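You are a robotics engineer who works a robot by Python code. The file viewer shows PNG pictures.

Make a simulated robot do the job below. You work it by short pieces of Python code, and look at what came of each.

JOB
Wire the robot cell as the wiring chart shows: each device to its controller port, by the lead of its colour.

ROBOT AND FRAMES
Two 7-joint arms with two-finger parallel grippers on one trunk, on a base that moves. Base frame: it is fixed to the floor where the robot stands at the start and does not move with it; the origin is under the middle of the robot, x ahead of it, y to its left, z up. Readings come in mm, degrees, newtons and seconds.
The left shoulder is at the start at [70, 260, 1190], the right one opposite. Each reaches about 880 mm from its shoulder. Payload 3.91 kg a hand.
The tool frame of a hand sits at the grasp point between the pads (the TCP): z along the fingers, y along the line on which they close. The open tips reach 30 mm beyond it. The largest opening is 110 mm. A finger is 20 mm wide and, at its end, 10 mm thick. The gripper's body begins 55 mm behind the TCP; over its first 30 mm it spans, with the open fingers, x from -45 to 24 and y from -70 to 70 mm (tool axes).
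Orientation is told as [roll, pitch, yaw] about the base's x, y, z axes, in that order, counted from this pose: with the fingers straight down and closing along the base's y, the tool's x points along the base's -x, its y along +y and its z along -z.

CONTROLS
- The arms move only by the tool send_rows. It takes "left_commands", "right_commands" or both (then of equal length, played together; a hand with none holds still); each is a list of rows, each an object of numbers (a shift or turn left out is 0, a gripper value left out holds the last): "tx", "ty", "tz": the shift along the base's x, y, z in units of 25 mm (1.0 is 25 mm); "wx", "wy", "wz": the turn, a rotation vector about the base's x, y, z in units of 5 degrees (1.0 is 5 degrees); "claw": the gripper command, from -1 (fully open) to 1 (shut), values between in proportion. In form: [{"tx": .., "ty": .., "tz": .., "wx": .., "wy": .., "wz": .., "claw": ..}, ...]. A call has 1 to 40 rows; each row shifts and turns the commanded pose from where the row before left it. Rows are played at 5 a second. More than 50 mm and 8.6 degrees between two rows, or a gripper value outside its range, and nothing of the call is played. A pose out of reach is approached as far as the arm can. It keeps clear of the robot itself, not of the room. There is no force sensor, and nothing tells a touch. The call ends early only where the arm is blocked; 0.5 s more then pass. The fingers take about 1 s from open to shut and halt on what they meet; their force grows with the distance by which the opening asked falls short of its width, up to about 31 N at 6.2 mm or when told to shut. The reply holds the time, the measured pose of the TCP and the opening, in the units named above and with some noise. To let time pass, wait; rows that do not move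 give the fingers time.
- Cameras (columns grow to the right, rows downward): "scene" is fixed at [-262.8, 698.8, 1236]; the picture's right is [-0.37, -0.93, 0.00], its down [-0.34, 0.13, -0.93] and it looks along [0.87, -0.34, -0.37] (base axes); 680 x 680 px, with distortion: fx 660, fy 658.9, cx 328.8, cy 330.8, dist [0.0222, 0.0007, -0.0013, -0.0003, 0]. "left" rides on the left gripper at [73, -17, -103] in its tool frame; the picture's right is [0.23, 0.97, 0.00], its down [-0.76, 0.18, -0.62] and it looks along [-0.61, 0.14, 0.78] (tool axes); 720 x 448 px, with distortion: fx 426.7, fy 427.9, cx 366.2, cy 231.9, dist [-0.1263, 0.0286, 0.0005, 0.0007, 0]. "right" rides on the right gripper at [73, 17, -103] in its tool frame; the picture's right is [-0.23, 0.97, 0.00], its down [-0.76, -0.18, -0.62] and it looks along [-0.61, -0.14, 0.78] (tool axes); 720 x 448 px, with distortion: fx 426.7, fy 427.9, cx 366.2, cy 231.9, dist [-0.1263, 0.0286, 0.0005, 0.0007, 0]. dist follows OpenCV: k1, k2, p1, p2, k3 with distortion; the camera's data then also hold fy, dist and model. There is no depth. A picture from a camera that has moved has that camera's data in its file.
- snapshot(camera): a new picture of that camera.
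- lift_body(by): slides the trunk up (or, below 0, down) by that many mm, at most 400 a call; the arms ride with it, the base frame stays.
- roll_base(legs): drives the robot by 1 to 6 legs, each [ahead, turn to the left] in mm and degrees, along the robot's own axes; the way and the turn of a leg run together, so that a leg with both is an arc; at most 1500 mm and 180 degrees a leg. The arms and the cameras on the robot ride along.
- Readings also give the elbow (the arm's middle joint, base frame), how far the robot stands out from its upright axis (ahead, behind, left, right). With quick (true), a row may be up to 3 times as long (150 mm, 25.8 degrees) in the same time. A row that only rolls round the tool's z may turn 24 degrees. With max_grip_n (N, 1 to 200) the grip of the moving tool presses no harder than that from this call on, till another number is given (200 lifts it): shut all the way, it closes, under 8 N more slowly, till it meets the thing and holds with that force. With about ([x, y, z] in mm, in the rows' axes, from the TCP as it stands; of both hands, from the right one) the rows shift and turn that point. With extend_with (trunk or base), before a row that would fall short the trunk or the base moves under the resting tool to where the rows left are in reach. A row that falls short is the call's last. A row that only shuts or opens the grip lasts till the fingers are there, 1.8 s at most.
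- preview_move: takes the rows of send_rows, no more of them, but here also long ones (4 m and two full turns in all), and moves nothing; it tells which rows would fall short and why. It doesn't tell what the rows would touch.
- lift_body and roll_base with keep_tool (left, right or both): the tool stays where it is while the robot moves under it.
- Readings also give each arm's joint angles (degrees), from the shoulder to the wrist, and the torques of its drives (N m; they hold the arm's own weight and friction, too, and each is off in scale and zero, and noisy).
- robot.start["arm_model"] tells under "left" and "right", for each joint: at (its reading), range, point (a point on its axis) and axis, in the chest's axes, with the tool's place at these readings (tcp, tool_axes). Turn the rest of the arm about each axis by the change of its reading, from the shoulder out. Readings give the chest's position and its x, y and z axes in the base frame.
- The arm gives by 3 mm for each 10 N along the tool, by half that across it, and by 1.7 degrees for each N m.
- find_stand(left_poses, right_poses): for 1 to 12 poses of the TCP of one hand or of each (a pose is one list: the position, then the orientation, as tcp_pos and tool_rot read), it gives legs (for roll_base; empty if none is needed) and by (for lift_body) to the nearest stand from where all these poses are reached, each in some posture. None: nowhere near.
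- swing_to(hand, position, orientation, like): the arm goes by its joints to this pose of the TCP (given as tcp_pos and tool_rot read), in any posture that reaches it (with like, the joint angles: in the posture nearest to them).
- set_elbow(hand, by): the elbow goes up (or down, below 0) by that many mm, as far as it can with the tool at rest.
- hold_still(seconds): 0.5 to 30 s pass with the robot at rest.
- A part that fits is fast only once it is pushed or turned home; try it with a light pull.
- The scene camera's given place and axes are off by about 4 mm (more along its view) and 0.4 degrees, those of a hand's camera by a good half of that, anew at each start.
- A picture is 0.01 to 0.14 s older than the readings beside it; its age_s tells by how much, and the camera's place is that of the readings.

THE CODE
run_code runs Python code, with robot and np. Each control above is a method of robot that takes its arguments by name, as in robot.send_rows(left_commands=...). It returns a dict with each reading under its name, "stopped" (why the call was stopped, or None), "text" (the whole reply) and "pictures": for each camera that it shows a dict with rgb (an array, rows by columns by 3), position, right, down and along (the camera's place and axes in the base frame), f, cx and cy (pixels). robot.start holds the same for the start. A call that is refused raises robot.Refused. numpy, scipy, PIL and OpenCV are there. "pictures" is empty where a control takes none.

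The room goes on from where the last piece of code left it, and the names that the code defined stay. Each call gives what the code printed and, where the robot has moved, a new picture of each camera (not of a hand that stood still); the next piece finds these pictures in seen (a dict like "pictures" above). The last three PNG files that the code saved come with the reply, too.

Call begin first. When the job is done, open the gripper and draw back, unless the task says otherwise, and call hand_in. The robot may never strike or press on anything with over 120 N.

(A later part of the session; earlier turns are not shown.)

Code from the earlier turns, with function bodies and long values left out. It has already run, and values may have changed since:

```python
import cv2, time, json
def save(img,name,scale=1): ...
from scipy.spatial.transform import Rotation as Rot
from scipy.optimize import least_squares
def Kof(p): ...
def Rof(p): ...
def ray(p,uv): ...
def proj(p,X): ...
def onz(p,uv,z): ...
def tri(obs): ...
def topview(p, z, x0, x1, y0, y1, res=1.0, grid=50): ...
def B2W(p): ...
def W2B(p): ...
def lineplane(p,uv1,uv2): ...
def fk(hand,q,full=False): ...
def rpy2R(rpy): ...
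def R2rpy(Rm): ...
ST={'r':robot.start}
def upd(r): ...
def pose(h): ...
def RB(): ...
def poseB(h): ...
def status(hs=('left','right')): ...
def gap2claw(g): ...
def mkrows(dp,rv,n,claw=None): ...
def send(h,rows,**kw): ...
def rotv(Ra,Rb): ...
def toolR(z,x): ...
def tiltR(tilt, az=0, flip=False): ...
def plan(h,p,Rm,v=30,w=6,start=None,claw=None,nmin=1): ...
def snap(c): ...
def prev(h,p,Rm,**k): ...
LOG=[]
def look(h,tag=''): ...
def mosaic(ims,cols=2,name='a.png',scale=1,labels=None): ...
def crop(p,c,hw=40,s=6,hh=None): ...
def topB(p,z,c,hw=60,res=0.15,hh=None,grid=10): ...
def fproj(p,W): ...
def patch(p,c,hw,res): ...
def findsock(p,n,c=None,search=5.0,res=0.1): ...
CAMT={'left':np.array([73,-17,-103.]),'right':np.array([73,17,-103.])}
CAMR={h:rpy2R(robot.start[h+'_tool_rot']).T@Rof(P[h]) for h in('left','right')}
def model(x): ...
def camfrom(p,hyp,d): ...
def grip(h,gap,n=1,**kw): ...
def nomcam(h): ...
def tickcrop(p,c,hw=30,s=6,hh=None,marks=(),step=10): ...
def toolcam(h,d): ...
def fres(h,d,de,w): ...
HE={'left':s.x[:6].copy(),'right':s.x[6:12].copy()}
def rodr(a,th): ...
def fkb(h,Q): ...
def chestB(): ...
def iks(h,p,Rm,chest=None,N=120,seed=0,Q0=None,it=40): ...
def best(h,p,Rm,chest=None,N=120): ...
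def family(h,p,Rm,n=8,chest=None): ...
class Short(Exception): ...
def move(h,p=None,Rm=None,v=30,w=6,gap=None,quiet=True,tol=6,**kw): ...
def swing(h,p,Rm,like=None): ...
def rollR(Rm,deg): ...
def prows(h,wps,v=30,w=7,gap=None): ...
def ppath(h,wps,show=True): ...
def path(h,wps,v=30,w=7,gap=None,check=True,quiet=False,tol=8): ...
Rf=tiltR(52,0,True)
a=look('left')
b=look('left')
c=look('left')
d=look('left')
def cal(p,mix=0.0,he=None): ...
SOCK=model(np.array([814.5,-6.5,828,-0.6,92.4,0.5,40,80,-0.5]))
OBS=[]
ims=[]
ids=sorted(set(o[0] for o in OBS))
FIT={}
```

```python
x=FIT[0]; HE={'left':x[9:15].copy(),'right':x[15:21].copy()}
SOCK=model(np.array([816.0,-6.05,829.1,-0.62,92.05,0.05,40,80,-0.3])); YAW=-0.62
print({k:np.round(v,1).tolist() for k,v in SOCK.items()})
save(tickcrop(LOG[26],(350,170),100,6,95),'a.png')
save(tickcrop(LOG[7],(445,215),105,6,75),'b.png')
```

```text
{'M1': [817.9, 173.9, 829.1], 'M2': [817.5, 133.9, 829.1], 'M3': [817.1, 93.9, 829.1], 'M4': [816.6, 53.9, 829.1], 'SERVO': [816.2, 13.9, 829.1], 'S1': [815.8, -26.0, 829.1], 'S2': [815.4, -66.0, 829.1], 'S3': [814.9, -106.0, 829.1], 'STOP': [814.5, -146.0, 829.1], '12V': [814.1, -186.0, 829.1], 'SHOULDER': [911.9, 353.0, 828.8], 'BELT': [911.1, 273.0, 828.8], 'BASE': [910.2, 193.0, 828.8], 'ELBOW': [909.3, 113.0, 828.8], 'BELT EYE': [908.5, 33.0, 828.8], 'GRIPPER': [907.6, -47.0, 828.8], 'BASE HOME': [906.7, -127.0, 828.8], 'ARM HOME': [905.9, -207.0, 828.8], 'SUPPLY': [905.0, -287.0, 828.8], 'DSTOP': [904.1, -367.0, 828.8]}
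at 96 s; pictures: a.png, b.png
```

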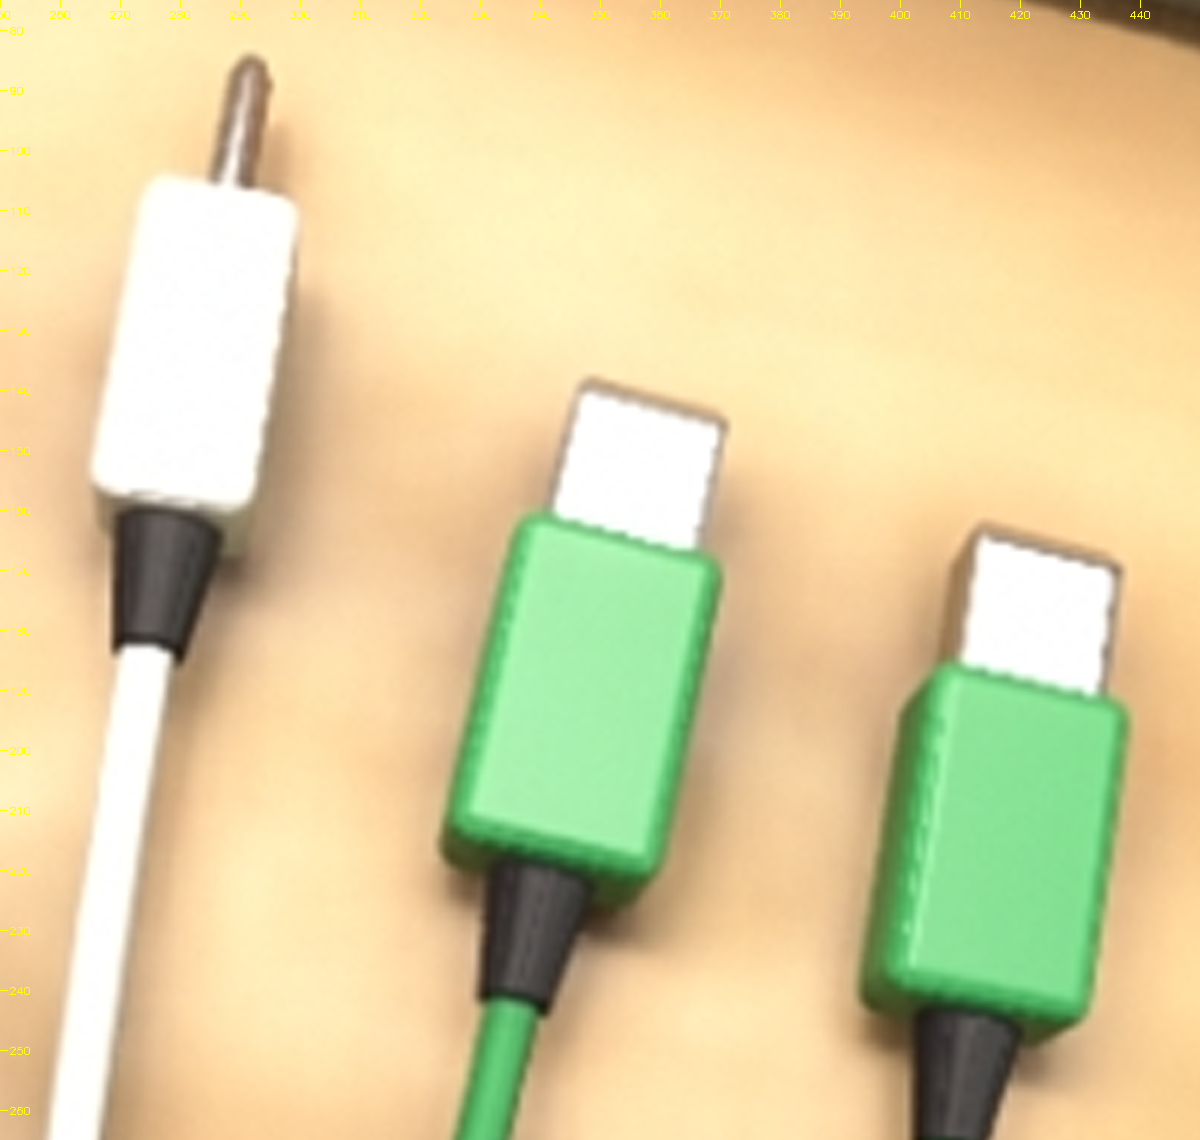

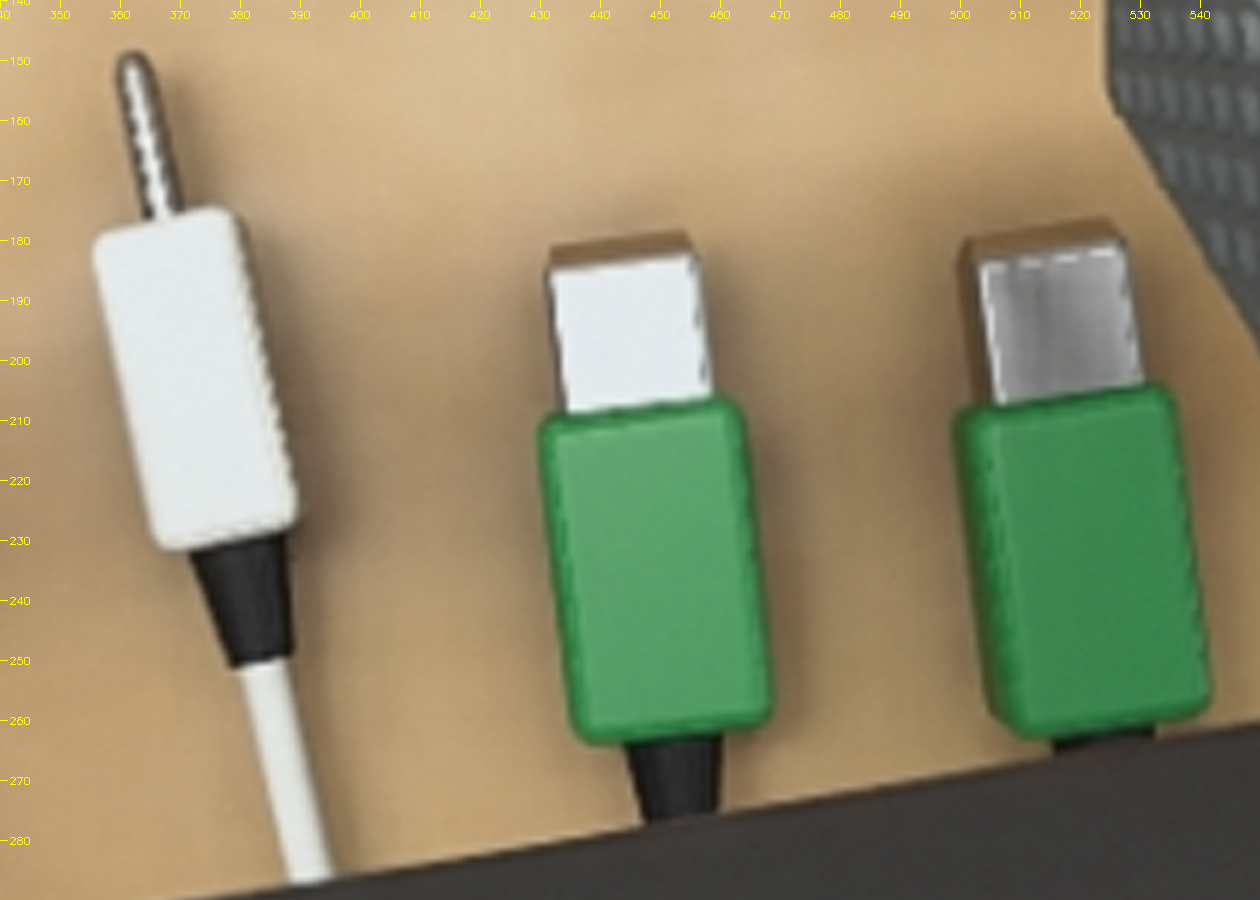

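```python
from scipy.spatial import ConvexHull
from scipy.ndimage import map_coordinates
# plug frame: origin at centre of the body's front face, x toward the tip, y across the width, z thickness
DIM={'B':dict(L=26,W=16,H=12,tl=13,tw=12,th=8,rnd=False),'J':dict(L=26,W=12,H=12,tl=14,tw=3.5,th=3.5,rnd=True),
     'A':dict(L=26,W=16,H=9,tl=12,tw=12,th=4.5,rnd=False),'D':dict(L=26,W=12,H=12,tl=12,tw=5.5,th=5.5,rnd=True)}
_sph=np.array([[np.cos(a)*np.cos(b),np.sin(a)*np.cos(b),np.sin(b)] for a in np.radians(np.arange(0,360,30)) for b in np.radians([-60,-30,0,30,60])]+[[0,0,1],[0,0,-1]])
_cir=np.c_[np.cos(np.radians(np.arange(0,360,20))),np.sin(np.radians(np.arange(0,360,20)))]
def parts(d,r=1.5):
    cs=np.array([[x,y,z] for x in(-d['L']+r,-r) for y in(-d['W']/2+r,d['W']/2-r) for z in(-d['H']/2+r,d['H']/2-r)])
    body=(cs[:,None]+r*_sph[None]).reshape(-1,3)
    ring=lambda x,rr:np.c_[np.full(len(_cir),x),_cir*rr]
    rect=lambda x,w,h:np.array([[x,y,z] for y in(-w/2,w/2) for z in(-h/2,h/2)])
    if d['rnd']: tip=np.r_[ring(0,d['tw']/2),ring(d['tl']-1.5,d['tw']/2),ring(d['tl'],d['tw']/2-1.0)]
    else: tip=np.r_[rect(0,d['tw'],d['th']),rect(d['tl']-1.5,d['tw'],d['th']),rect(d['tl'],d['tw']-1.6,d['th']-1.6)]
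    rel=np.r_[ring(-d['L'],d.get('r0',4.2)),ring(-d['L']-10,2.8)]
    return [body,tip,rel]
def occl(p):
    # picture mask of own fingers and gripper body
    h=p.get('hand'); M=np.zeros(p['rgb'].shape[:2],np.uint8)
    if h is None: return M
    c=toolcam(h,HE[h]); g=p['gap']/2
    for sg in(-1,1):
        for z0,z1,t in((-55,5,18),(0,30.3,10.5)):
            V=np.array([[x,sg*y,z] for x in(-10.3,10.3) for y in(g,g+t) for z in(z0,z1)])
            cv2.fillConvexPoly(M,cv2.convexHull(np.round(fproj(c,V)).astype(np.int32)),1)
    poly=[(0,330),(65,330),(665,235),(720,235),(720,448),(0,448)] if h=='right' else [(0,248),(35,248),(720,348),(720,448),(0,448)]
    cv2.fillPoly(M,[np.array(poly,np.int32)],1)
    return cv2.dilate(M,np.ones((3,3),np.uint8))
def outline(p,pos,Rp,d,mask=None,step=2.5):
    # pos,Rp in bench frame. gives for each sample: part, two vertex ids, fraction, pixel, normal
    PS=parts(d); uvs=[fproj(p,B2W(V@Rp.T+pos)) for V in PS]; hs=[ConvexHull(u) for u in uvs]; out=[]
    camx=(Rp.T@(W2B(p['position'])-pos))[0]
    for k,(u,hl) in enumerate(zip(uvs,hs)):
        vs=hl.vertices; cen=u[vs].mean(0)
        for a,b in zip(vs,np.roll(vs,-1)):
            e=u[b]-u[a]; ln=np.linalg.norm(e)
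            if ln<1.2: continue
            nr=np.array([e[1],-e[0]])/ln
            if nr@(u[a]-cen)<0: nr=-nr
            m=max(1,int(round(ln/step)))
            for f in (np.arange(m)+0.5)/m:
                x=u[a]+f*e; ins=[(hs[j].equations@np.r_[x,1]).max()<0.5 for j in range(3)]
                if k==1 and ins[0]: continue
                if k==2 and (ins[0] or ins[1]): continue
                if k==0 and ((ins[1] and camx>0) or (ins[2] and camx<-d['L'])): continue
                xi,yi=int(round(x[0])),int(round(x[1]))
                if not(4<xi<p['rgb'].shape[1]-5 and 4<yi<p['rgb'].shape[0]-5): continue
                if mask is not None and mask[yi,xi]: continue
                out.append((k,a,b,f,x,nr))
    return out
def edges(p,ol,rng):
    im=p.setdefault('_f',None)
    if im is None: im=p['_f']=cv2.GaussianBlur(p['rgb'].astype(np.float32),(0,0),0.6)
    X=np.array([o[4] for o in ol]);N=np.array([o[5] for o in ol]); ts=np.arange(-rng-0.5,rng+0.51,0.25)
    G=X[:,None]+ts[None,:,None]*N[:,None]
    V=np.stack([map_coordinates(im[...,c],[G[...,1],G[...,0]],order=1) for c in range(3)],-1)
    D=np.linalg.norm(V[:,4:]-V[:,:-4],axis=2); t=ts[2:-2]
    i=np.argmax(D*np.exp(-(t/(1.6*rng))**2),1)
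    return X+t[i][:,None]*N,np.clip(D[np.arange(len(i)),i]/25,0,1)
def fitgen(views,fn,x0,sig,ranges=(4,3,2,1.5)):
    # fn(x,p)->(pos,Rp,d)
    x=np.array(x0,float);x0=x.copy(); masks=[occl(p) for p in views]
    for rng in ranges:
        D=[]
        for p,m in zip(views,masks):
            ol=outline(p,*fn(x,p),m)
            if len(ol)<4: continue
            T,w=edges(p,ol,rng); D.append((p,np.array([o[0] for o in ol]),np.array([o[1] for o in ol]),np.array([o[2] for o in ol]),np.array([o[3] for o in ol]),np.array([o[5] for o in ol]),T,w))
        def res(x):
            out=[]
            for p,k,a,b,f,N,T,w in D:
                pos,Rp,d=fn(x,p); PS=parts(d); off=np.cumsum([0]+[len(v) for v in PS])[k]; V=np.concatenate(PS)
                Q=V[a+off]*(1-f[:,None])+V[b+off]*f[:,None]
                out.append(((fproj(p,B2W(Q@Rp.T+pos))-T)*N).sum(1)*w*np.where(k==2,0.5,1))
            return np.r_[np.concatenate(out),(x-x0)/sig]
        s=least_squares(res,x,loss='soft_l1',f_scale=0.5); x=s.x
    return x,np.sqrt(np.mean(s.fun[:-len(x)]**2))
def yawR(a): return Rot.from_euler('z',a,degrees=True).as_matrix()
def drawplug(p,pos,Rp,d,hw=50,s=5,c=None,hh=None,marks=()):
    hh=hh or hw
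    if c is None: c=np.round(fproj(p,B2W(pos+Rp@np.array([-9,0,0])))[0])
    im=tickcrop(p,c,hw,s,hh,marks=marks,step=20)
    for o in outline(p,pos,Rp,d,occl(p)):
        cv2.circle(im,(int(round((o[4][0]-c[0]+hw)*s)),int(round((o[4][1]-c[1]+hh)*s))),1,(255,0,255),-1)
    return im
A,Bv=cal(LOG[26]),cal(LOG[7])
for u1,u2 in [((292,84.5),(362,148.5)),((274.5,184),(383.5,250.5)),((347,139.5),(432,184.7)),((369.5,145.5),(455.3,182.2)),((413.5,163.7),(503.5,184)),((435.5,170),(526,180.7))]:
    X,e=tri([(A,u1),(Bv,u2)]); print(W2B(X),e)
```

```text
[744.79 245.68 786.17] [array([-1. , -0.3]), array([ 1. , -0.1])]
[694.89 244.03 786.37] [array([-1.7, -0.5]), array([ 1.6, -0.2])]
[721.58 216.01 788.6 ] [array([-1.3, -0.4]), array([ 1.3, -0.1])]
[720.75 205.36 789.05] [array([-1.2, -0.3]), array([ 1.2, -0.1])]
[715.98 184.07 790.11] [array([-1.1, -0.3]), array([ 1.2, -0. ])]
[715.59 173.35 789.33] [array([-1.7, -0.5]), array([ 1.8, -0. ])]
at 96 s; pictures: none, as the robot has not moved
```

```python
ZT=780.0
ims=[]
for kind,u,v,ya in[('B',710,211.5,-3),('B',705,179,-3),('J',731,245.2,2)]:
    def fn(x,p):
        k=0 if p['id']==26 else 1
        d=dict(DIM[kind],L=x[5],W=x[6],H=x[7],tl=x[8],tw=x[9],th=x[10] if kind=='B' else x[9])
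        return np.array([x[2*k],x[2*k+1],ZT+x[7]/2]),yawR(x[4]),d
    d=DIM[kind]
    x,e=fitgen([A,Bv],fn,[u,v,u,v,ya,d['L'],d['W'],d['H'],d['tl'],d['tw'],d['th']],np.array([5,5,5,5,5,2,2,1,2,2,1]),(5,4,3,2,1.5))
    print(kind,x,e)
    ims+=[drawplug(p,*fn(x,p),hw=40,s=4,hh=65) for p in(A,Bv)]
mosaic(ims,4,'a.png')
```

```text
B [709.67 210.55 709.87 212.01  -3.56  25.43  15.97  11.84  11.22  10.69   7.74] 0.337806540278327
B [704.98 177.81 704.92 179.22  -2.79  25.63  16.01  11.34  11.03   9.76   7.57] 0.3678026881085901
J [734.01 245.21 731.33 246.69   1.89  26.28  11.78   6.01  14.51   1.27   3.5 ] 0.42436660011832666
at 96 s; pictures: a.png
```

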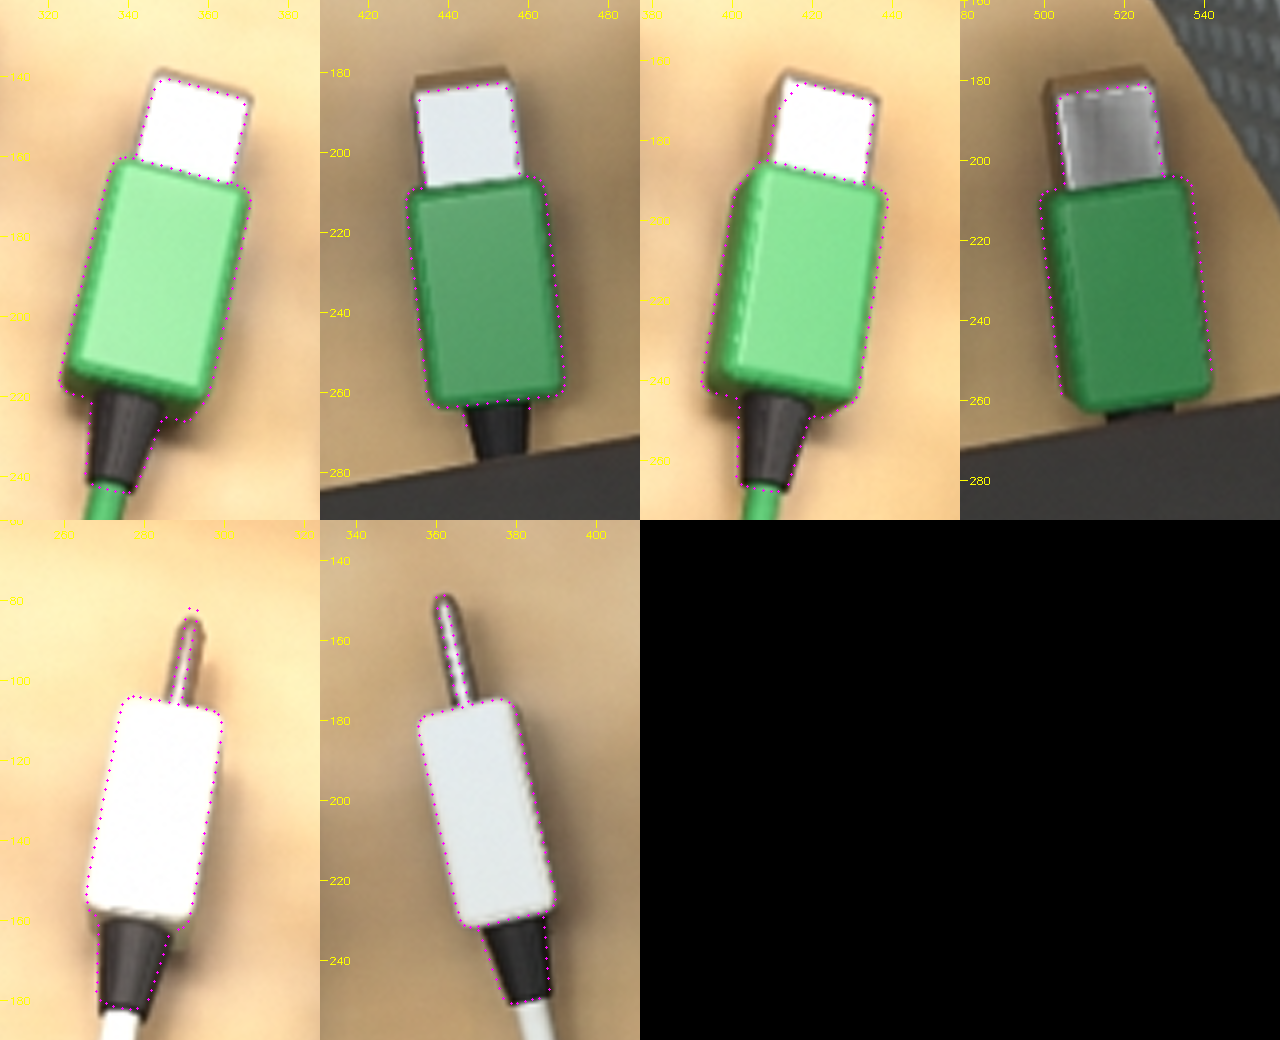

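```python
DIM['B'].update(L=25.6)
def fine(h,p,Rm=None,tol=0.35,n=4,verbose=False,v=10,**kw):
    p=np.array(p,float)
    if Rm is None: Rm=poseB(h)[1]
    for i in range(n):
        p0,R_=poseB(h); e=p-p0; er=rotv(R_,Rm)
        if verbose: print('  err',e,er)
        if np.linalg.norm(e)<tol and np.linalg.norm(er)<0.4: break
        r=send(h,plan(h,p,Rm,v,4),**kw)
        if r.get('stopped'): break
    return poseB(h)[0]-p
def grasp1(pos,yaw,e=38,aK=-16,clr=1.0,zt=None):
    Rm=tiltR(90-e,yaw); d=yawR(yaw)[:,0]
    K=np.array([pos[0],pos[1],(zt or ZT)+clr])+aK*d
    return K-Rm@np.array([-10,0,30.]),Rm
def fitlying(p,kind,u,v,ya,ranges=(5,4,3,2,1.5),z=None):
    d=DIM[kind]
    fn=lambda x,p:(np.array([x[0],x[1],(ZT+d['H']/2) if z is None else z]),yawR(x[2]),d)
    x,e=fitgen([p],fn,[u,v,ya],np.array([5,5,8]),ranges)
    return x,e,drawplug(p,*fn(x,p),hw=50,s=4,hh=70)
G,RG=grasp1([709.7,210.5],-3.5); print(G)
move('left',G+[0,0,25],RG,gap=24,quiet=False)
print(fine('left',G+[0,0,8],RG,verbose=True))
p=cal(look('left')); x,e,im=fitlying(p,'B',709.7,210.5,-3.5); print(x,e); save(im,'a.png',1.5); status(['left'])
```

```text
[676.28 212.54 807.35]
left at [677.57 212.27 831.4 ] err [ 1.29 -0.28 -0.95] [ 0.25 -0.02 -0.18] gap 23.9 q [67.4, 9.1, -138.1, 104.5, -21.1, -84.9, -23.7] elb [ 638.  407. 1167.]
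  err [ -1.29   0.28 -16.05] [-0.25  0.02  0.18]
  err [ 1.47 -0.13 -1.85] [-0.3   0.12  0.21]
  err [-0.79  0.34  1.15] [ 0.44  0.08 -0.45]
  err [ 2.12 -1.42 -1.25] [ 0.04 -0.4   0.28]
[ 0.99 -0.8  -0.65]
[709.16 210.46  -4.19] 0.6689360562998278
left B [677.36 211.7  814.8 ] z [ 0.79 -0.05 -0.62] x [ 0.62 -0.04  0.79] gap 23.9 q [67.0, 6.5, -141.7, 100.9, -19.6, -83.1, -21.4] elb [ 635.53  390.59 1164.5 ]
t 100.6 base [225.49 111.41] 29.1 chest z 1334.2 out [488.0, 284.0, 351.0, 494.0]
at 101 s; pictures: scene, left, a.png
```

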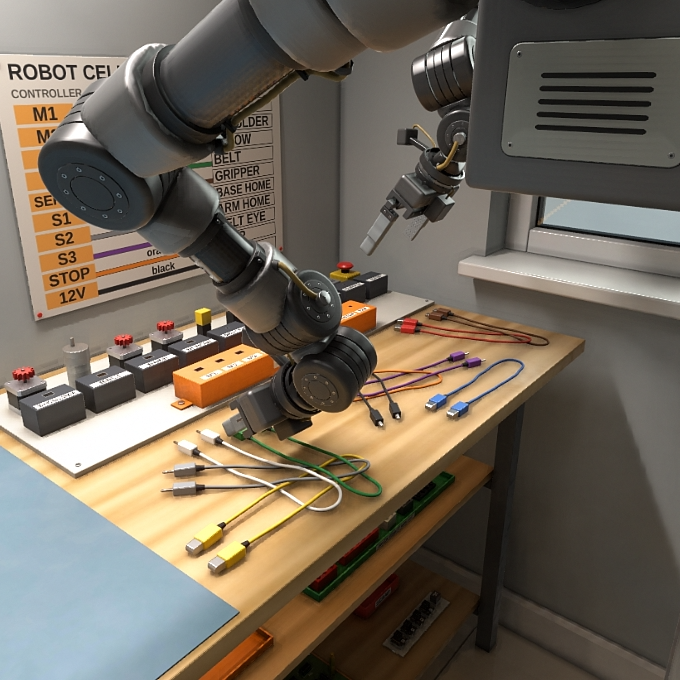

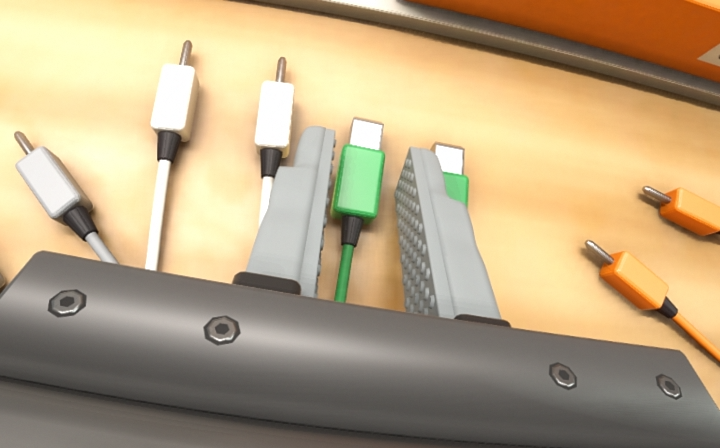

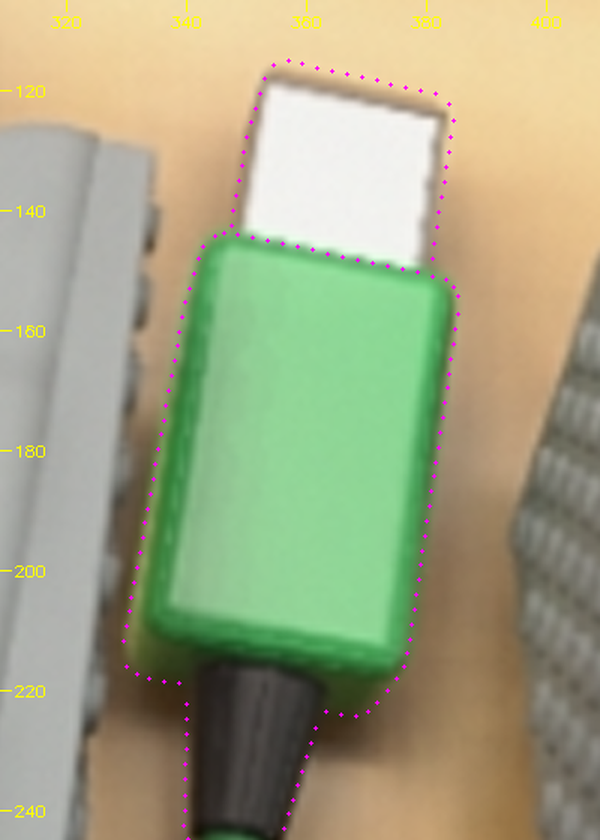

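```python
DIM['B'].update(tl=12.2,tw=11.6)
move('left',G+[0,0,18],RG)
def step(h,d,n=1,nz=0,**kw):
    return send(h,mkrows(B2W(d),[0,0,0],n)+[{'tx':0.0}]*nz,**kw)
p0=poseB('left')[0]; cum=np.zeros(3)
def rep(tag):
    r=ST['r']; pa=poseB('left')[0]-p0
    p=cal(look('left')); x,e,_=fitlying(p,'B',709.4,210.5,-4,(4,2,1.5))
    print(tag,'cum',cum,'meas',pa,'settled',poseB('left')[0]-p0,'plug',x,'q',r['left_joint angles'],r['chest position'][2])
rep('start')
for d in [(0,0,0),(0,0,0),(0,0,0),(0.5,0,0),(0.5,0,0),(0.5,0,0),(-0.5,0,0),(-0.5,0,0),(-0.5,0,0),(0,1,0),(0,-1,0),(0,0,-1),(0,0,-1),(0,0,2)]:
    step('left',d); cum=cum+d; rep(d)
```

```text
start cum [0. 0. 0.] meas [0. 0. 0.] settled [ 0.21 -0.23  0.  ] plug [709.49 211.73  -4.03] q [67.2, 7.9, -139.7, 102.9, -20.3, -84.6, -22.2] 1334.2
(0, 0, 0) cum [0. 0. 0.] meas [ 0.25 -0.37 -0.1 ] settled [ 0.11 -0.41 -0.1 ] plug [709.51 211.64  -4.21] q [67.2, 7.9, -139.8, 102.9, -20.3, -84.6, -22.2] 1334.2
(0, 0, 0) cum [0. 0. 0.] meas [ 0.11 -0.41 -0.1 ] settled [ 0.11 -0.41 -0.1 ] plug [709.5  211.65  -4.15] q [67.2, 7.9, -139.8, 102.9, -20.3, -84.6, -22.2] 1334.2
(0, 0, 0) cum [0. 0. 0.] meas [ 0.11 -0.41 -0.1 ] settled [ 0.16 -0.32 -0.1 ] plug [709.57 211.82  -3.81] q [67.2, 7.9, -139.8, 102.9, -20.3, -84.6, -22.2] 1334.2
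(0.5, 0, 0) cum [0.5 0.  0. ] meas [ 0.11 -0.41 -0.1 ] settled [ 0.11 -0.41 -0.1 ] plug [709.49 211.75  -3.8 ] q [67.2, 7.9, -139.8, 102.9, -20.3, -84.6, -22.2] 1334.2
(0.5, 0, 0) cum [1. 0. 0.] meas [ 0.11 -0.41 -0.1 ] settled [ 0.11 -0.41 -0.1 ] plug [709.51 211.74  -3.88] q [67.2, 7.9, -139.8, 102.9, -20.3, -84.6, -22.2] 1334.2
(0.5, 0, 0) cum [1.5 0.  0. ] meas [ 0.11 -0.41 -0.1 ] settled [ 1.31 -2.35  1.1 ] plug [709.82 210.31  -4.49] q [67.2, 7.9, -139.8, 102.9, -20.3, -84.6, -22.2] 1334.2
(-0.5, 0, 0) cum [1. 0. 0.] meas [ 1.01 -2.07  0.7 ] settled [ 1.05 -2.2   0.7 ] plug [709.88 210.23  -4.18] q [67.2, 7.9, -139.7, 102.8, -20.4, -84.5, -22.2] 1334.2
(-0.5, 0, 0) cum [0.5 0.  0. ] meas [-0.42 -0.34 -0.3 ] settled [-0.37 -0.25 -0.4 ] plug [709.47 212.05  -4.31] q [67.1, 7.9, -139.7, 103.0, -20.4, -84.8, -22.2] 1334.2
(-0.5, 0, 0) cum [0. 0. 0.] meas [-0.46 -0.2  -0.4 ] settled [-0.37 -0.25 -0.3 ] plug [709.49 212.08  -4.29] q [67.1, 7.9, -139.7, 103.0, -20.4, -84.7, -22.2] 1334.2
(0, 1, 0) cum [0. 1. 0.] meas [ 0.25 -1.18  0.2 ] settled [ 0.25 -1.18  0.3 ] plug [709.69 210.54  -4.09] q [67.2, 7.8, -139.9, 102.9, -20.3, -84.6, -22.1] 1334.2
(0, -1, 0) cum [0. 0. 0.] meas [-0.47 -0.42 -0.1 ] settled [-0.47 -0.42 -0.1 ] plug [709.41 211.85  -4.34] q [67.1, 7.8, -139.7, 102.9, -20.4, -84.7, -22.2] 1334.2
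(0, 0, -1) cum [ 0.  0. -1.] meas [-0.52 -0.51 -0.1 ] settled [-0.52 -0.51 -0.1 ] plug [709.45 211.86  -4.32] q [67.1, 7.8, -139.7, 102.9, -20.4, -84.7, -22.2] 1334.2
(0, 0, -1) cum [ 0.  0. -2.] meas [-0.78 -1.17 -1.3 ] settled [-0.83 -1.26 -1.3 ] plug [708.8  211.3   -4.09] q [67.1, 7.7, -139.9, 102.6, -20.3, -84.5, -22.0] 1334.2
(0, 0, 2) cum [0. 0. 0.] meas [-1.24 -0.56  1.7 ] settled [-1.24 -0.56  1.8 ] plug [709.45 211.09  -3.83] q [67.2, 7.9, -139.7, 103.1, -20.4, -84.8, -22.2] 1334.2
at 114 s; pictures: scene, left
```

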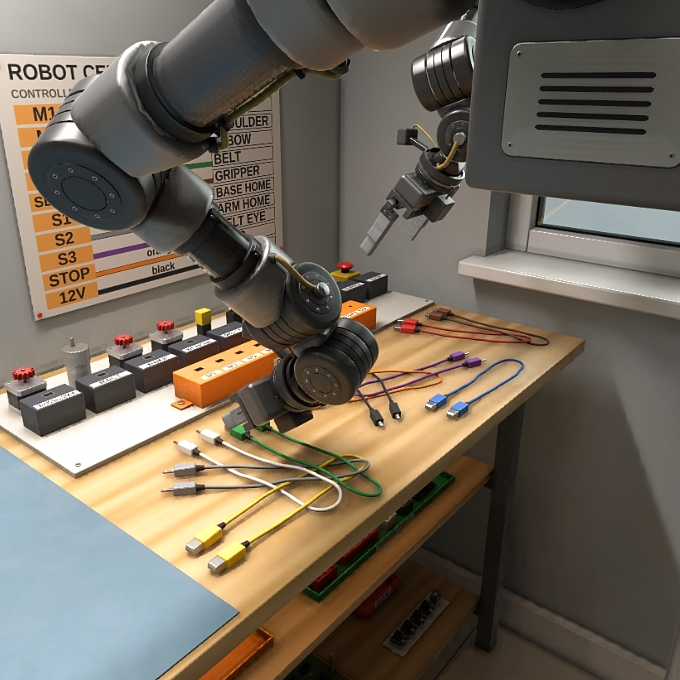

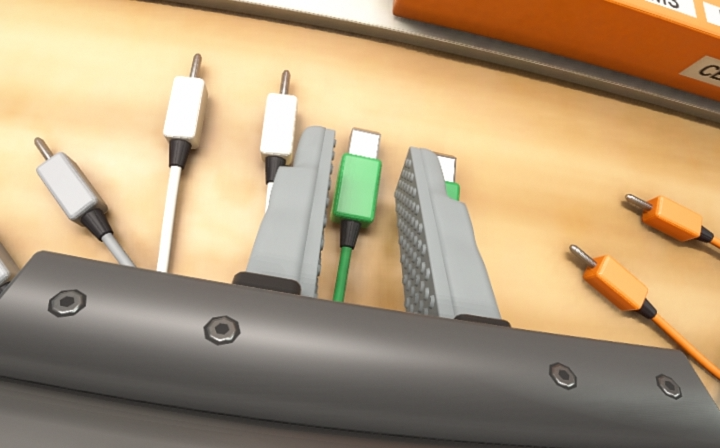

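```python
for h in('left','right'):
    D=np.array([p['Rt'].T@(p['position']-p['tcp']) for p in LOG[:28] if p['hand']==h]); print(h,D.mean(0),D.std(0))
CAMG={h:np.array([p['Rt'].T@(p['position']-p['tcp']) for p in LOG[:28] if p['hand']==h]).mean(0) for h in('left','right')}
CAMGR={h:Rot.from_matrix([p['Rt'].T@Rof(p) for p in LOG[:28] if p['hand']==h]).mean().as_matrix() for h in('left','right')}
def measB(h):
    p,Rm=pose(h); return W2B(p),RB().T@Rm
EST={h:measB(h) for h in('left','right')}; NF={'left':1,'right':1}
def poseB(h): return EST[h][0].copy(),EST[h][1].copy()
def resync(hs=('left','right')):
    for h in hs: EST[h]=measB(h); NF[h]=1
def rexp(v): return Rot.from_rotvec(np.radians(v)).as_matrix()
def send(h,rows,contact=False,**kw):
    r=None
    for i in range(0,len(rows),40):
        part=rows[i:i+40]; r=upd(robot.send_rows(**{h+'_commands':part},**kw))
        p,Rm=EST[h]; p0=p.copy()
        for w in part:
            p=p+W2B([w.get(k,0)*25 for k in('tx','ty','tz')]); Rm=rexp(W2B([w.get(k,0)*5 for k in('wx','wy','wz')]))@Rm
        pm,Rmm=measB(h); e=pm-p; er=rotv(Rm,Rmm); short='short' in r['text'].split('time:')[0]
        if r.get('stopped') or short or (not contact and (np.linalg.norm(e)>5 or np.linalg.norm(er)>2)):
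            print('  resync',h,e,er,r['text'].split('time:')[0][:200]); resync([h]); r['bad']=True; break
        if not contact and np.linalg.norm(p-p0)>2:
            NF[h]=min(NF[h]+1,5); g=1/NF[h]; p=p+g*e; Rm=rexp(g*er)@Rm
        EST[h]=(p,Rm)
    return r
_swing=swing
def swing(h,p,Rm,like=None):
    r=_swing(h,p,Rm,like); resync([h]); return r
def cal(p,he=None):
    h=p['hand']; d=(he or HE)[h]; q=dict(p)
    Rt2=Rof(p)@CAMGR[h].T; Rs=[p['Rt'],Rt2]
    if 'est' in p: Rs.append(RB()@p['est'][1])
    Rt=Rot.from_matrix(Rs).mean().as_matrix()
    ts=[p['tcp'],p['position']-Rt@CAMG[h]]
    if 'est' in p: ts.append(B2W(p['est'][0]))
    tcp=np.mean(ts,0); q['tB']=W2B(tcp); q['RtB']=RB().T@Rt
    q['position']=tcp+Rt@(CAMT[h]+d[:3]); q['right'],q['down'],q['along']=(Rt@rexp(d[3:6])@CAMR[h]).T
    return q
def look(h,tag='',contact=False,wait=True):
    r=upd(robot.hold_still(seconds=0.5)) if wait else ST['r']
    p=dict(snap(h)); p['hand']=h; p['tcp'],p['Rt']=pose(h); p['q']=r[h+'_joint angles']; p['tag']=tag; p['gap']=r[h+'_finger_gap']
    if not contact and np.linalg.norm(EST[h][0]-W2B(p['tcp']))<3.5: p['est']=poseB(h)
    p['id']=len(LOG); LOG.append(p); return cal(p)
G,RG=grasp1([709.4,210.9],-4.0)
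for dz in (12,6):
    move('left',G+[0,0,dz],RG,v=8); p=look('left'); x,e,im=fitlying(p,'B',709.4,210.9,-4); print(x,e,p['tB']-G,measB('left')[0]-G)
move('left',G+[0,0,0.5],RG,v=4); p=look('left'); x,e,im=fitlying(p,'B',709.4,210.9,-4); print(x,e,p['tB']-G,measB('left')[0]-G)
save(im,'a.png',1.5)
```

```text
left [  72.8   -17.1  -103.38] [1.01 0.92 1.17]
right [  73.49   15.41 -102.08] [0.87 0.8  0.78]
[710.01 211.14  -4.1 ] 0.5342582210937269 [ 0.57 -0.99 11.15] [ 0.69 -1.5  10.95]
[709.75 211.05  -4.15] 0.6079202476591312 [1.07 0.44 5.33] [0.98 0.63 5.05]
[709.47 211.3   -4.28] 0.5324642977136625 [ 0.3  -0.11  0.3 ] [ 0.75 -0.39  0.45]
at 118 s; pictures: scene, left, a.png
```

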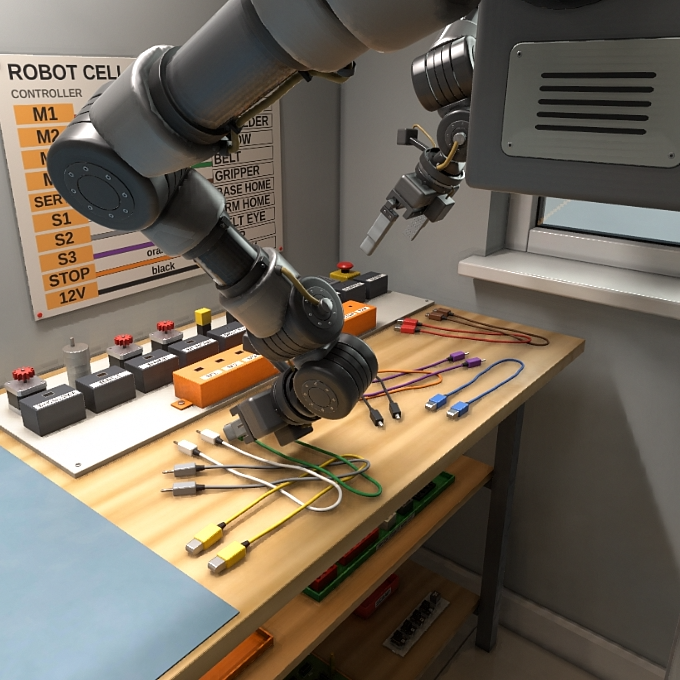

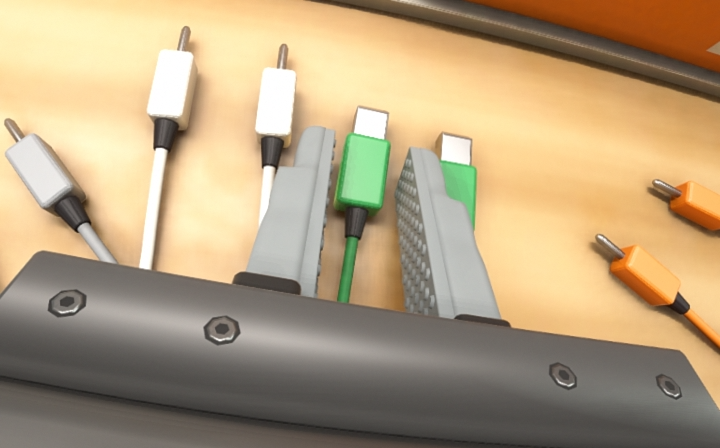

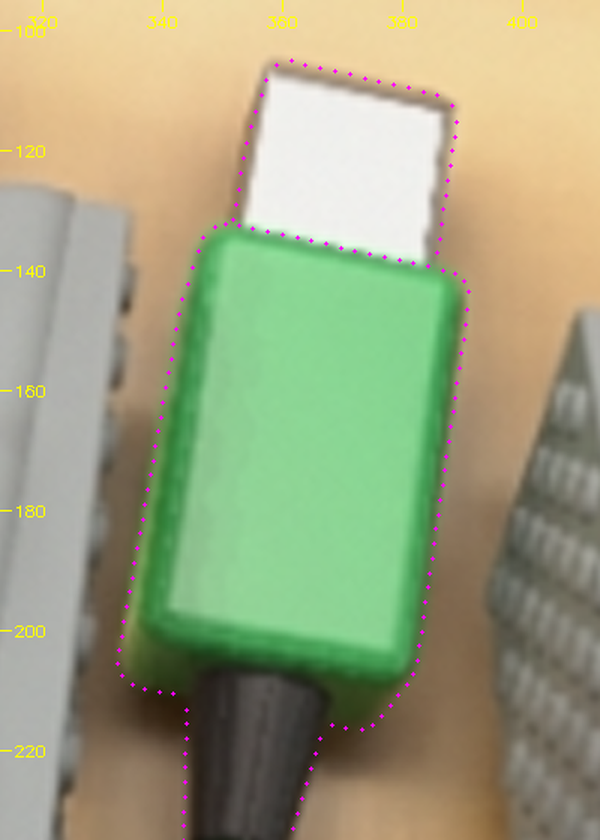

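```python
def toolview(p):
    h=p['hand']; c=toolcam(h,HE[h]); q=dict(p); q.pop('_f',None)
    for k in('position','right','down','along'): q[k]=B2W(c[k])
    return q
HOLD={}
def fithand(p,hd=None,sig=(1.5,0.6,0.8,1.5,1.5,1.5),ranges=(4,3,2,1.5),store=True):
    # offsets in the plug's own axes: along, across, thickness, roll, pitch, yaw
    hd=hd or HOLD[p['hand']]; q=toolview(p); d=DIM[hd['kind']]; c=np.array([-15.,0,0])
    def fn(x,_):
        R2=hd['R']@rexp(x[3:]); return hd['p']+hd['R']@(x[:3]+c)-R2@c,R2,d
    x,e=fitgen([q],fn,np.zeros(6),np.array(sig),ranges); pos,R2,_=fn(x,q)
    new=dict(hd,p=pos,R=R2)
    if store: HOLD[p['hand']]=new
    return x,e,drawplug(q,pos,R2,d,hw=55,s=4,hh=80),new
def sethold(h,kind,pos,yaw,p):
    Rt,t=p['RtB'],p['tB']; pp=Rt.T@(np.array([pos[0],pos[1],ZT+DIM[kind]['H']/2])-t); Rp=Rt.T@yawR(yaw)
    # the jaws centre it and square it
    a=Rp[:,0].copy(); a[1]=0; a/=np.linalg.norm(a); y=np.array([0,np.sign(Rp[1,1]),0.]); pp[1]=0
    HOLD[h]=dict(kind=kind,p=pp,R=np.c_[a,y,np.cross(a,y)])
sethold('left','B',x[:2],x[2],p); print(HOLD)
grip('left',17); r=grip('left',0,2); print(r['left_finger_gap'])
p=look('left'); x1,e,im1,_=fithand(p); print(x1,e)
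move('left',poseB('left')[0]+[0,0,40],v=10)
p=look('left'); x1,e,im2,_=fithand(p); print(x1,e,p['gap'],HOLD)
mosaic([im1,im2],2,'a.png')
```

```text
{'left': {'kind': 'B', 'p': array([ 3.22,  0.  , 39.53]), 'R': array([[ 0.61,  0.  ,  0.79],
       [ 0.  , -1.  ,  0.  ],
       [ 0.79,  0.  , -0.61]])}}
14.8
[ 0.79 -0.07 -0.59 -0.17  5.44 -0.78] 0.4731735102566541
[-0.03  0.16  0.03 -0.66 -0.15  0.03] 0.41585125703163023 14.8 {'left': {'kind': 'B', 'p': array([ 2.12,  0.11, 41.26]), 'R': array([[ 0.54, -0.  ,  0.84],
       [ 0.01, -1.  , -0.01],
       [ 0.84,  0.02, -0.54]])}}
at 122 s; pictures: scene, left, a.png
```

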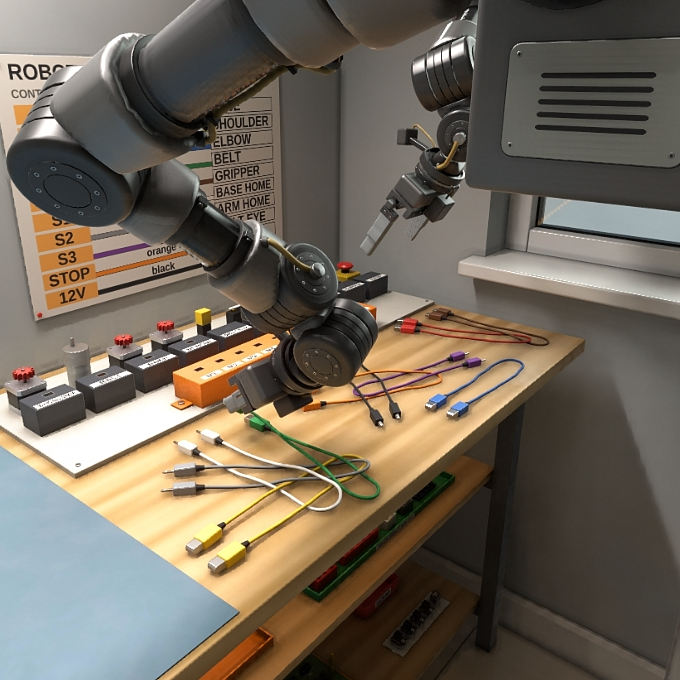

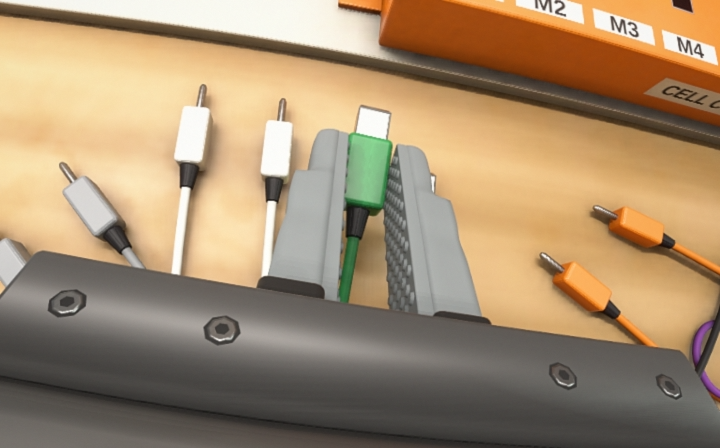

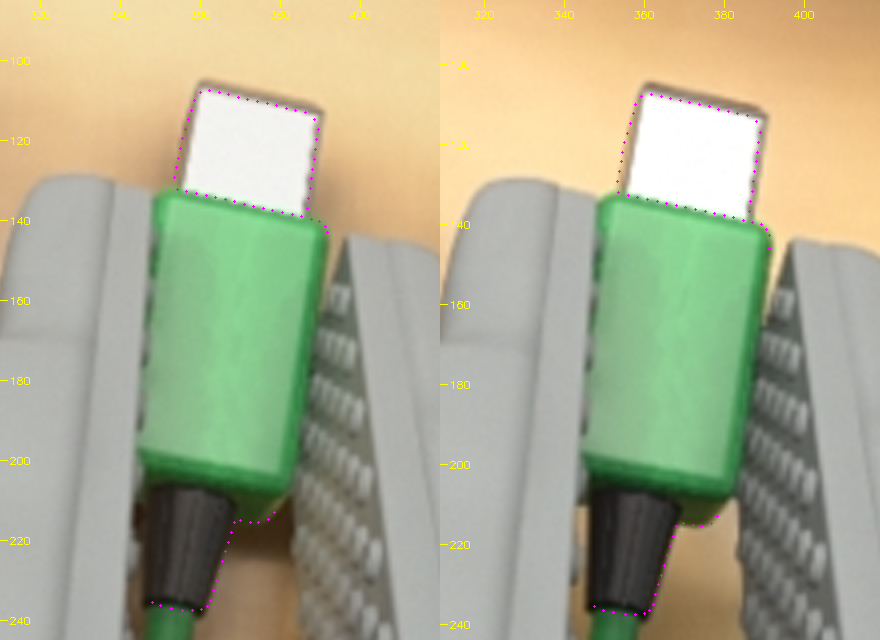

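```python
pg=cal(LOG[-3]); sethold('left','B',x[:2],x[2],pg)
TIGHT=(1.5,0.6,0.15,0.3,0.1,1.0)
x1,e,im,_=fithand(cal(LOG[-1]),sig=TIGHT); print(x1,HOLD)
def insR(az):
    # plug pointing down, its top face (z) toward azimuth az+180
    z=-yawR(az)[:,0]; x=np.array([0,0,-1.]); return np.c_[x,np.cross(z,x),z]
def inspose(h,name,az,lift,off=(0,0)):
    # lift: height of the plug's tip over the socket's face
    hd=HOLD[h]; Rm=insR(az)@hd['R'].T
    tgt=SOCK[name]+[off[0],off[1],DIM[hd['kind']]['tl']+lift]
    return tgt-Rm@hd['p'],Rm
pi,Ri=inspose('left','BELT',YAW,40); print(pi,Ri)
p0,Rn=poseB('left')
path('left',[([740,240,920],None),([770,260,930],rollR(Rn,-90))])
s1=snap('scene')
path('left',[([800,270,935],Ri)])
save(s1['rgb'],'a.png')
```

```text
[ 0.25  0.28 -0.04 -0.07  0.   -0.18] {'left': {'kind': 'B', 'p': array([ 3.35, -0.23, 39.75]), 'R': array([[ 0.61,  0.  ,  0.79],
       [ 0.  , -1.  , -0.  ],
       [ 0.79,  0.  , -0.61]])}}
[889.39 273.59 914.48] [[-0.79  0.01  0.61]
 [ 0.01  1.   -0.01]
 [-0.61 -0.   -0.79]]
left at [770.06 259.84 930.12] err [ 0.06 -0.16  0.12] [-0.04  0.03 -0.02] gap 14.8 q [61.1, 33.9, -108.2, 111.3, 6.9, -73.3, 6.1] elb [ 582.  555. 1167.]
left at [799.92 270.2  934.98] err [-0.08  0.2  -0.02] [ 0.01 -0.01  0.05] gap 14.8 q [17.5, 11.8, -30.3, 105.0, 2.0, -81.5, 30.1] elb [436. 430. 985.]
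at 129 s; pictures: scene, left, a.png
```

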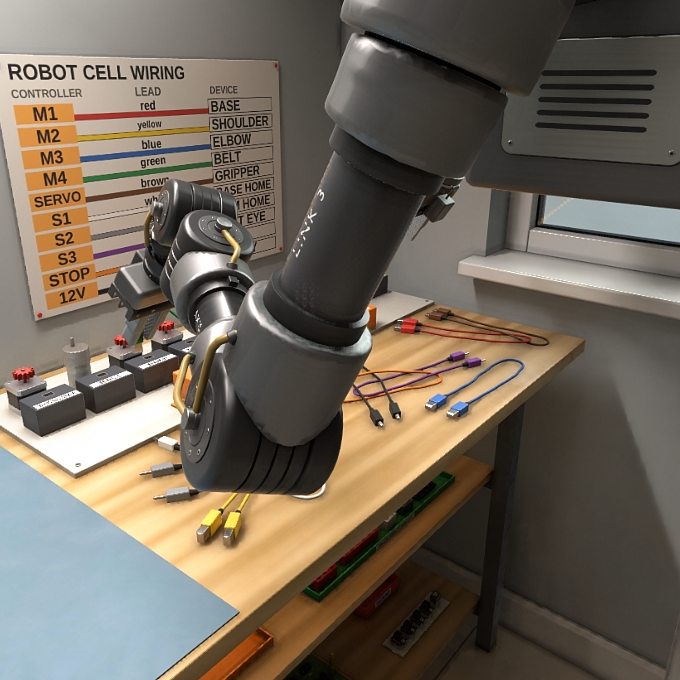

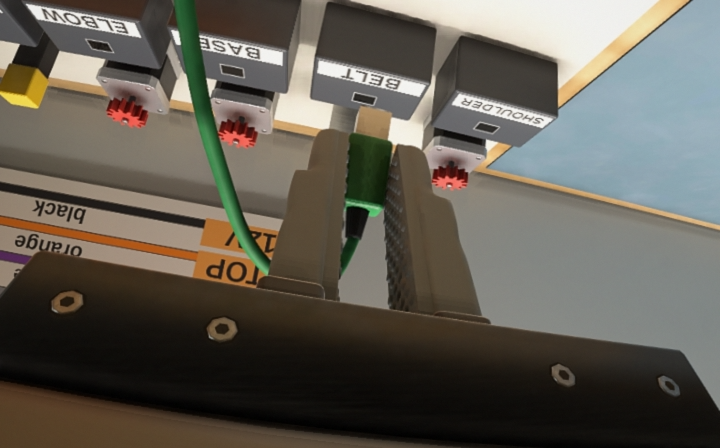

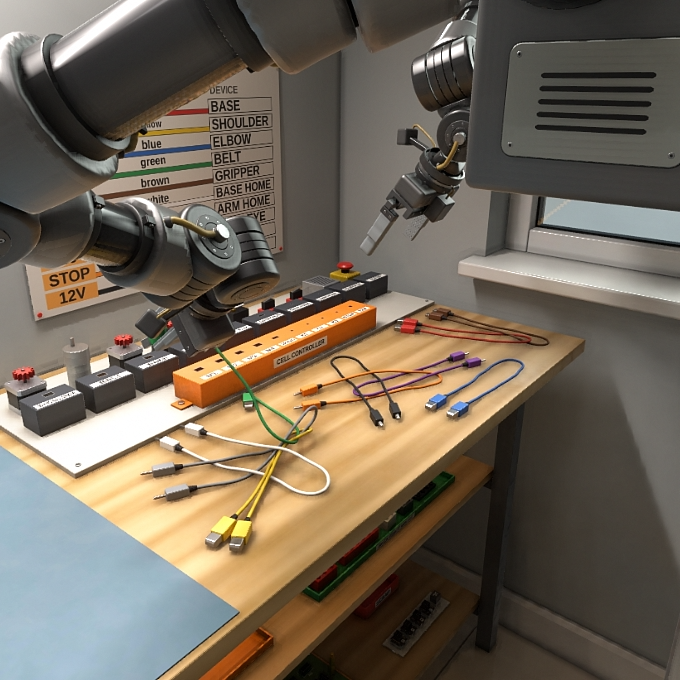

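```python
path('right',[([680,-20,960],tiltR(65,65))]); a=look('right'); save(a['rgb'],'a.png',2)
save(s1['rgb'][330:570,130:400],'b.png',4)
```

```text
right at [679.46 -19.54 959.7 ] err [-0.54  0.46 -0.3 ] [ 0.05  0.1  -0.07] gap 110.0 q [53.5, 52.3, -99.8, 114.5, 2.8, -6.3, -126.1] elb [ 495. -431. 1177.]
WARNING near right wall [600.0, 284.0, 391.0, 613.0]
at 133 s; pictures: scene, right, a.png, b.png
```

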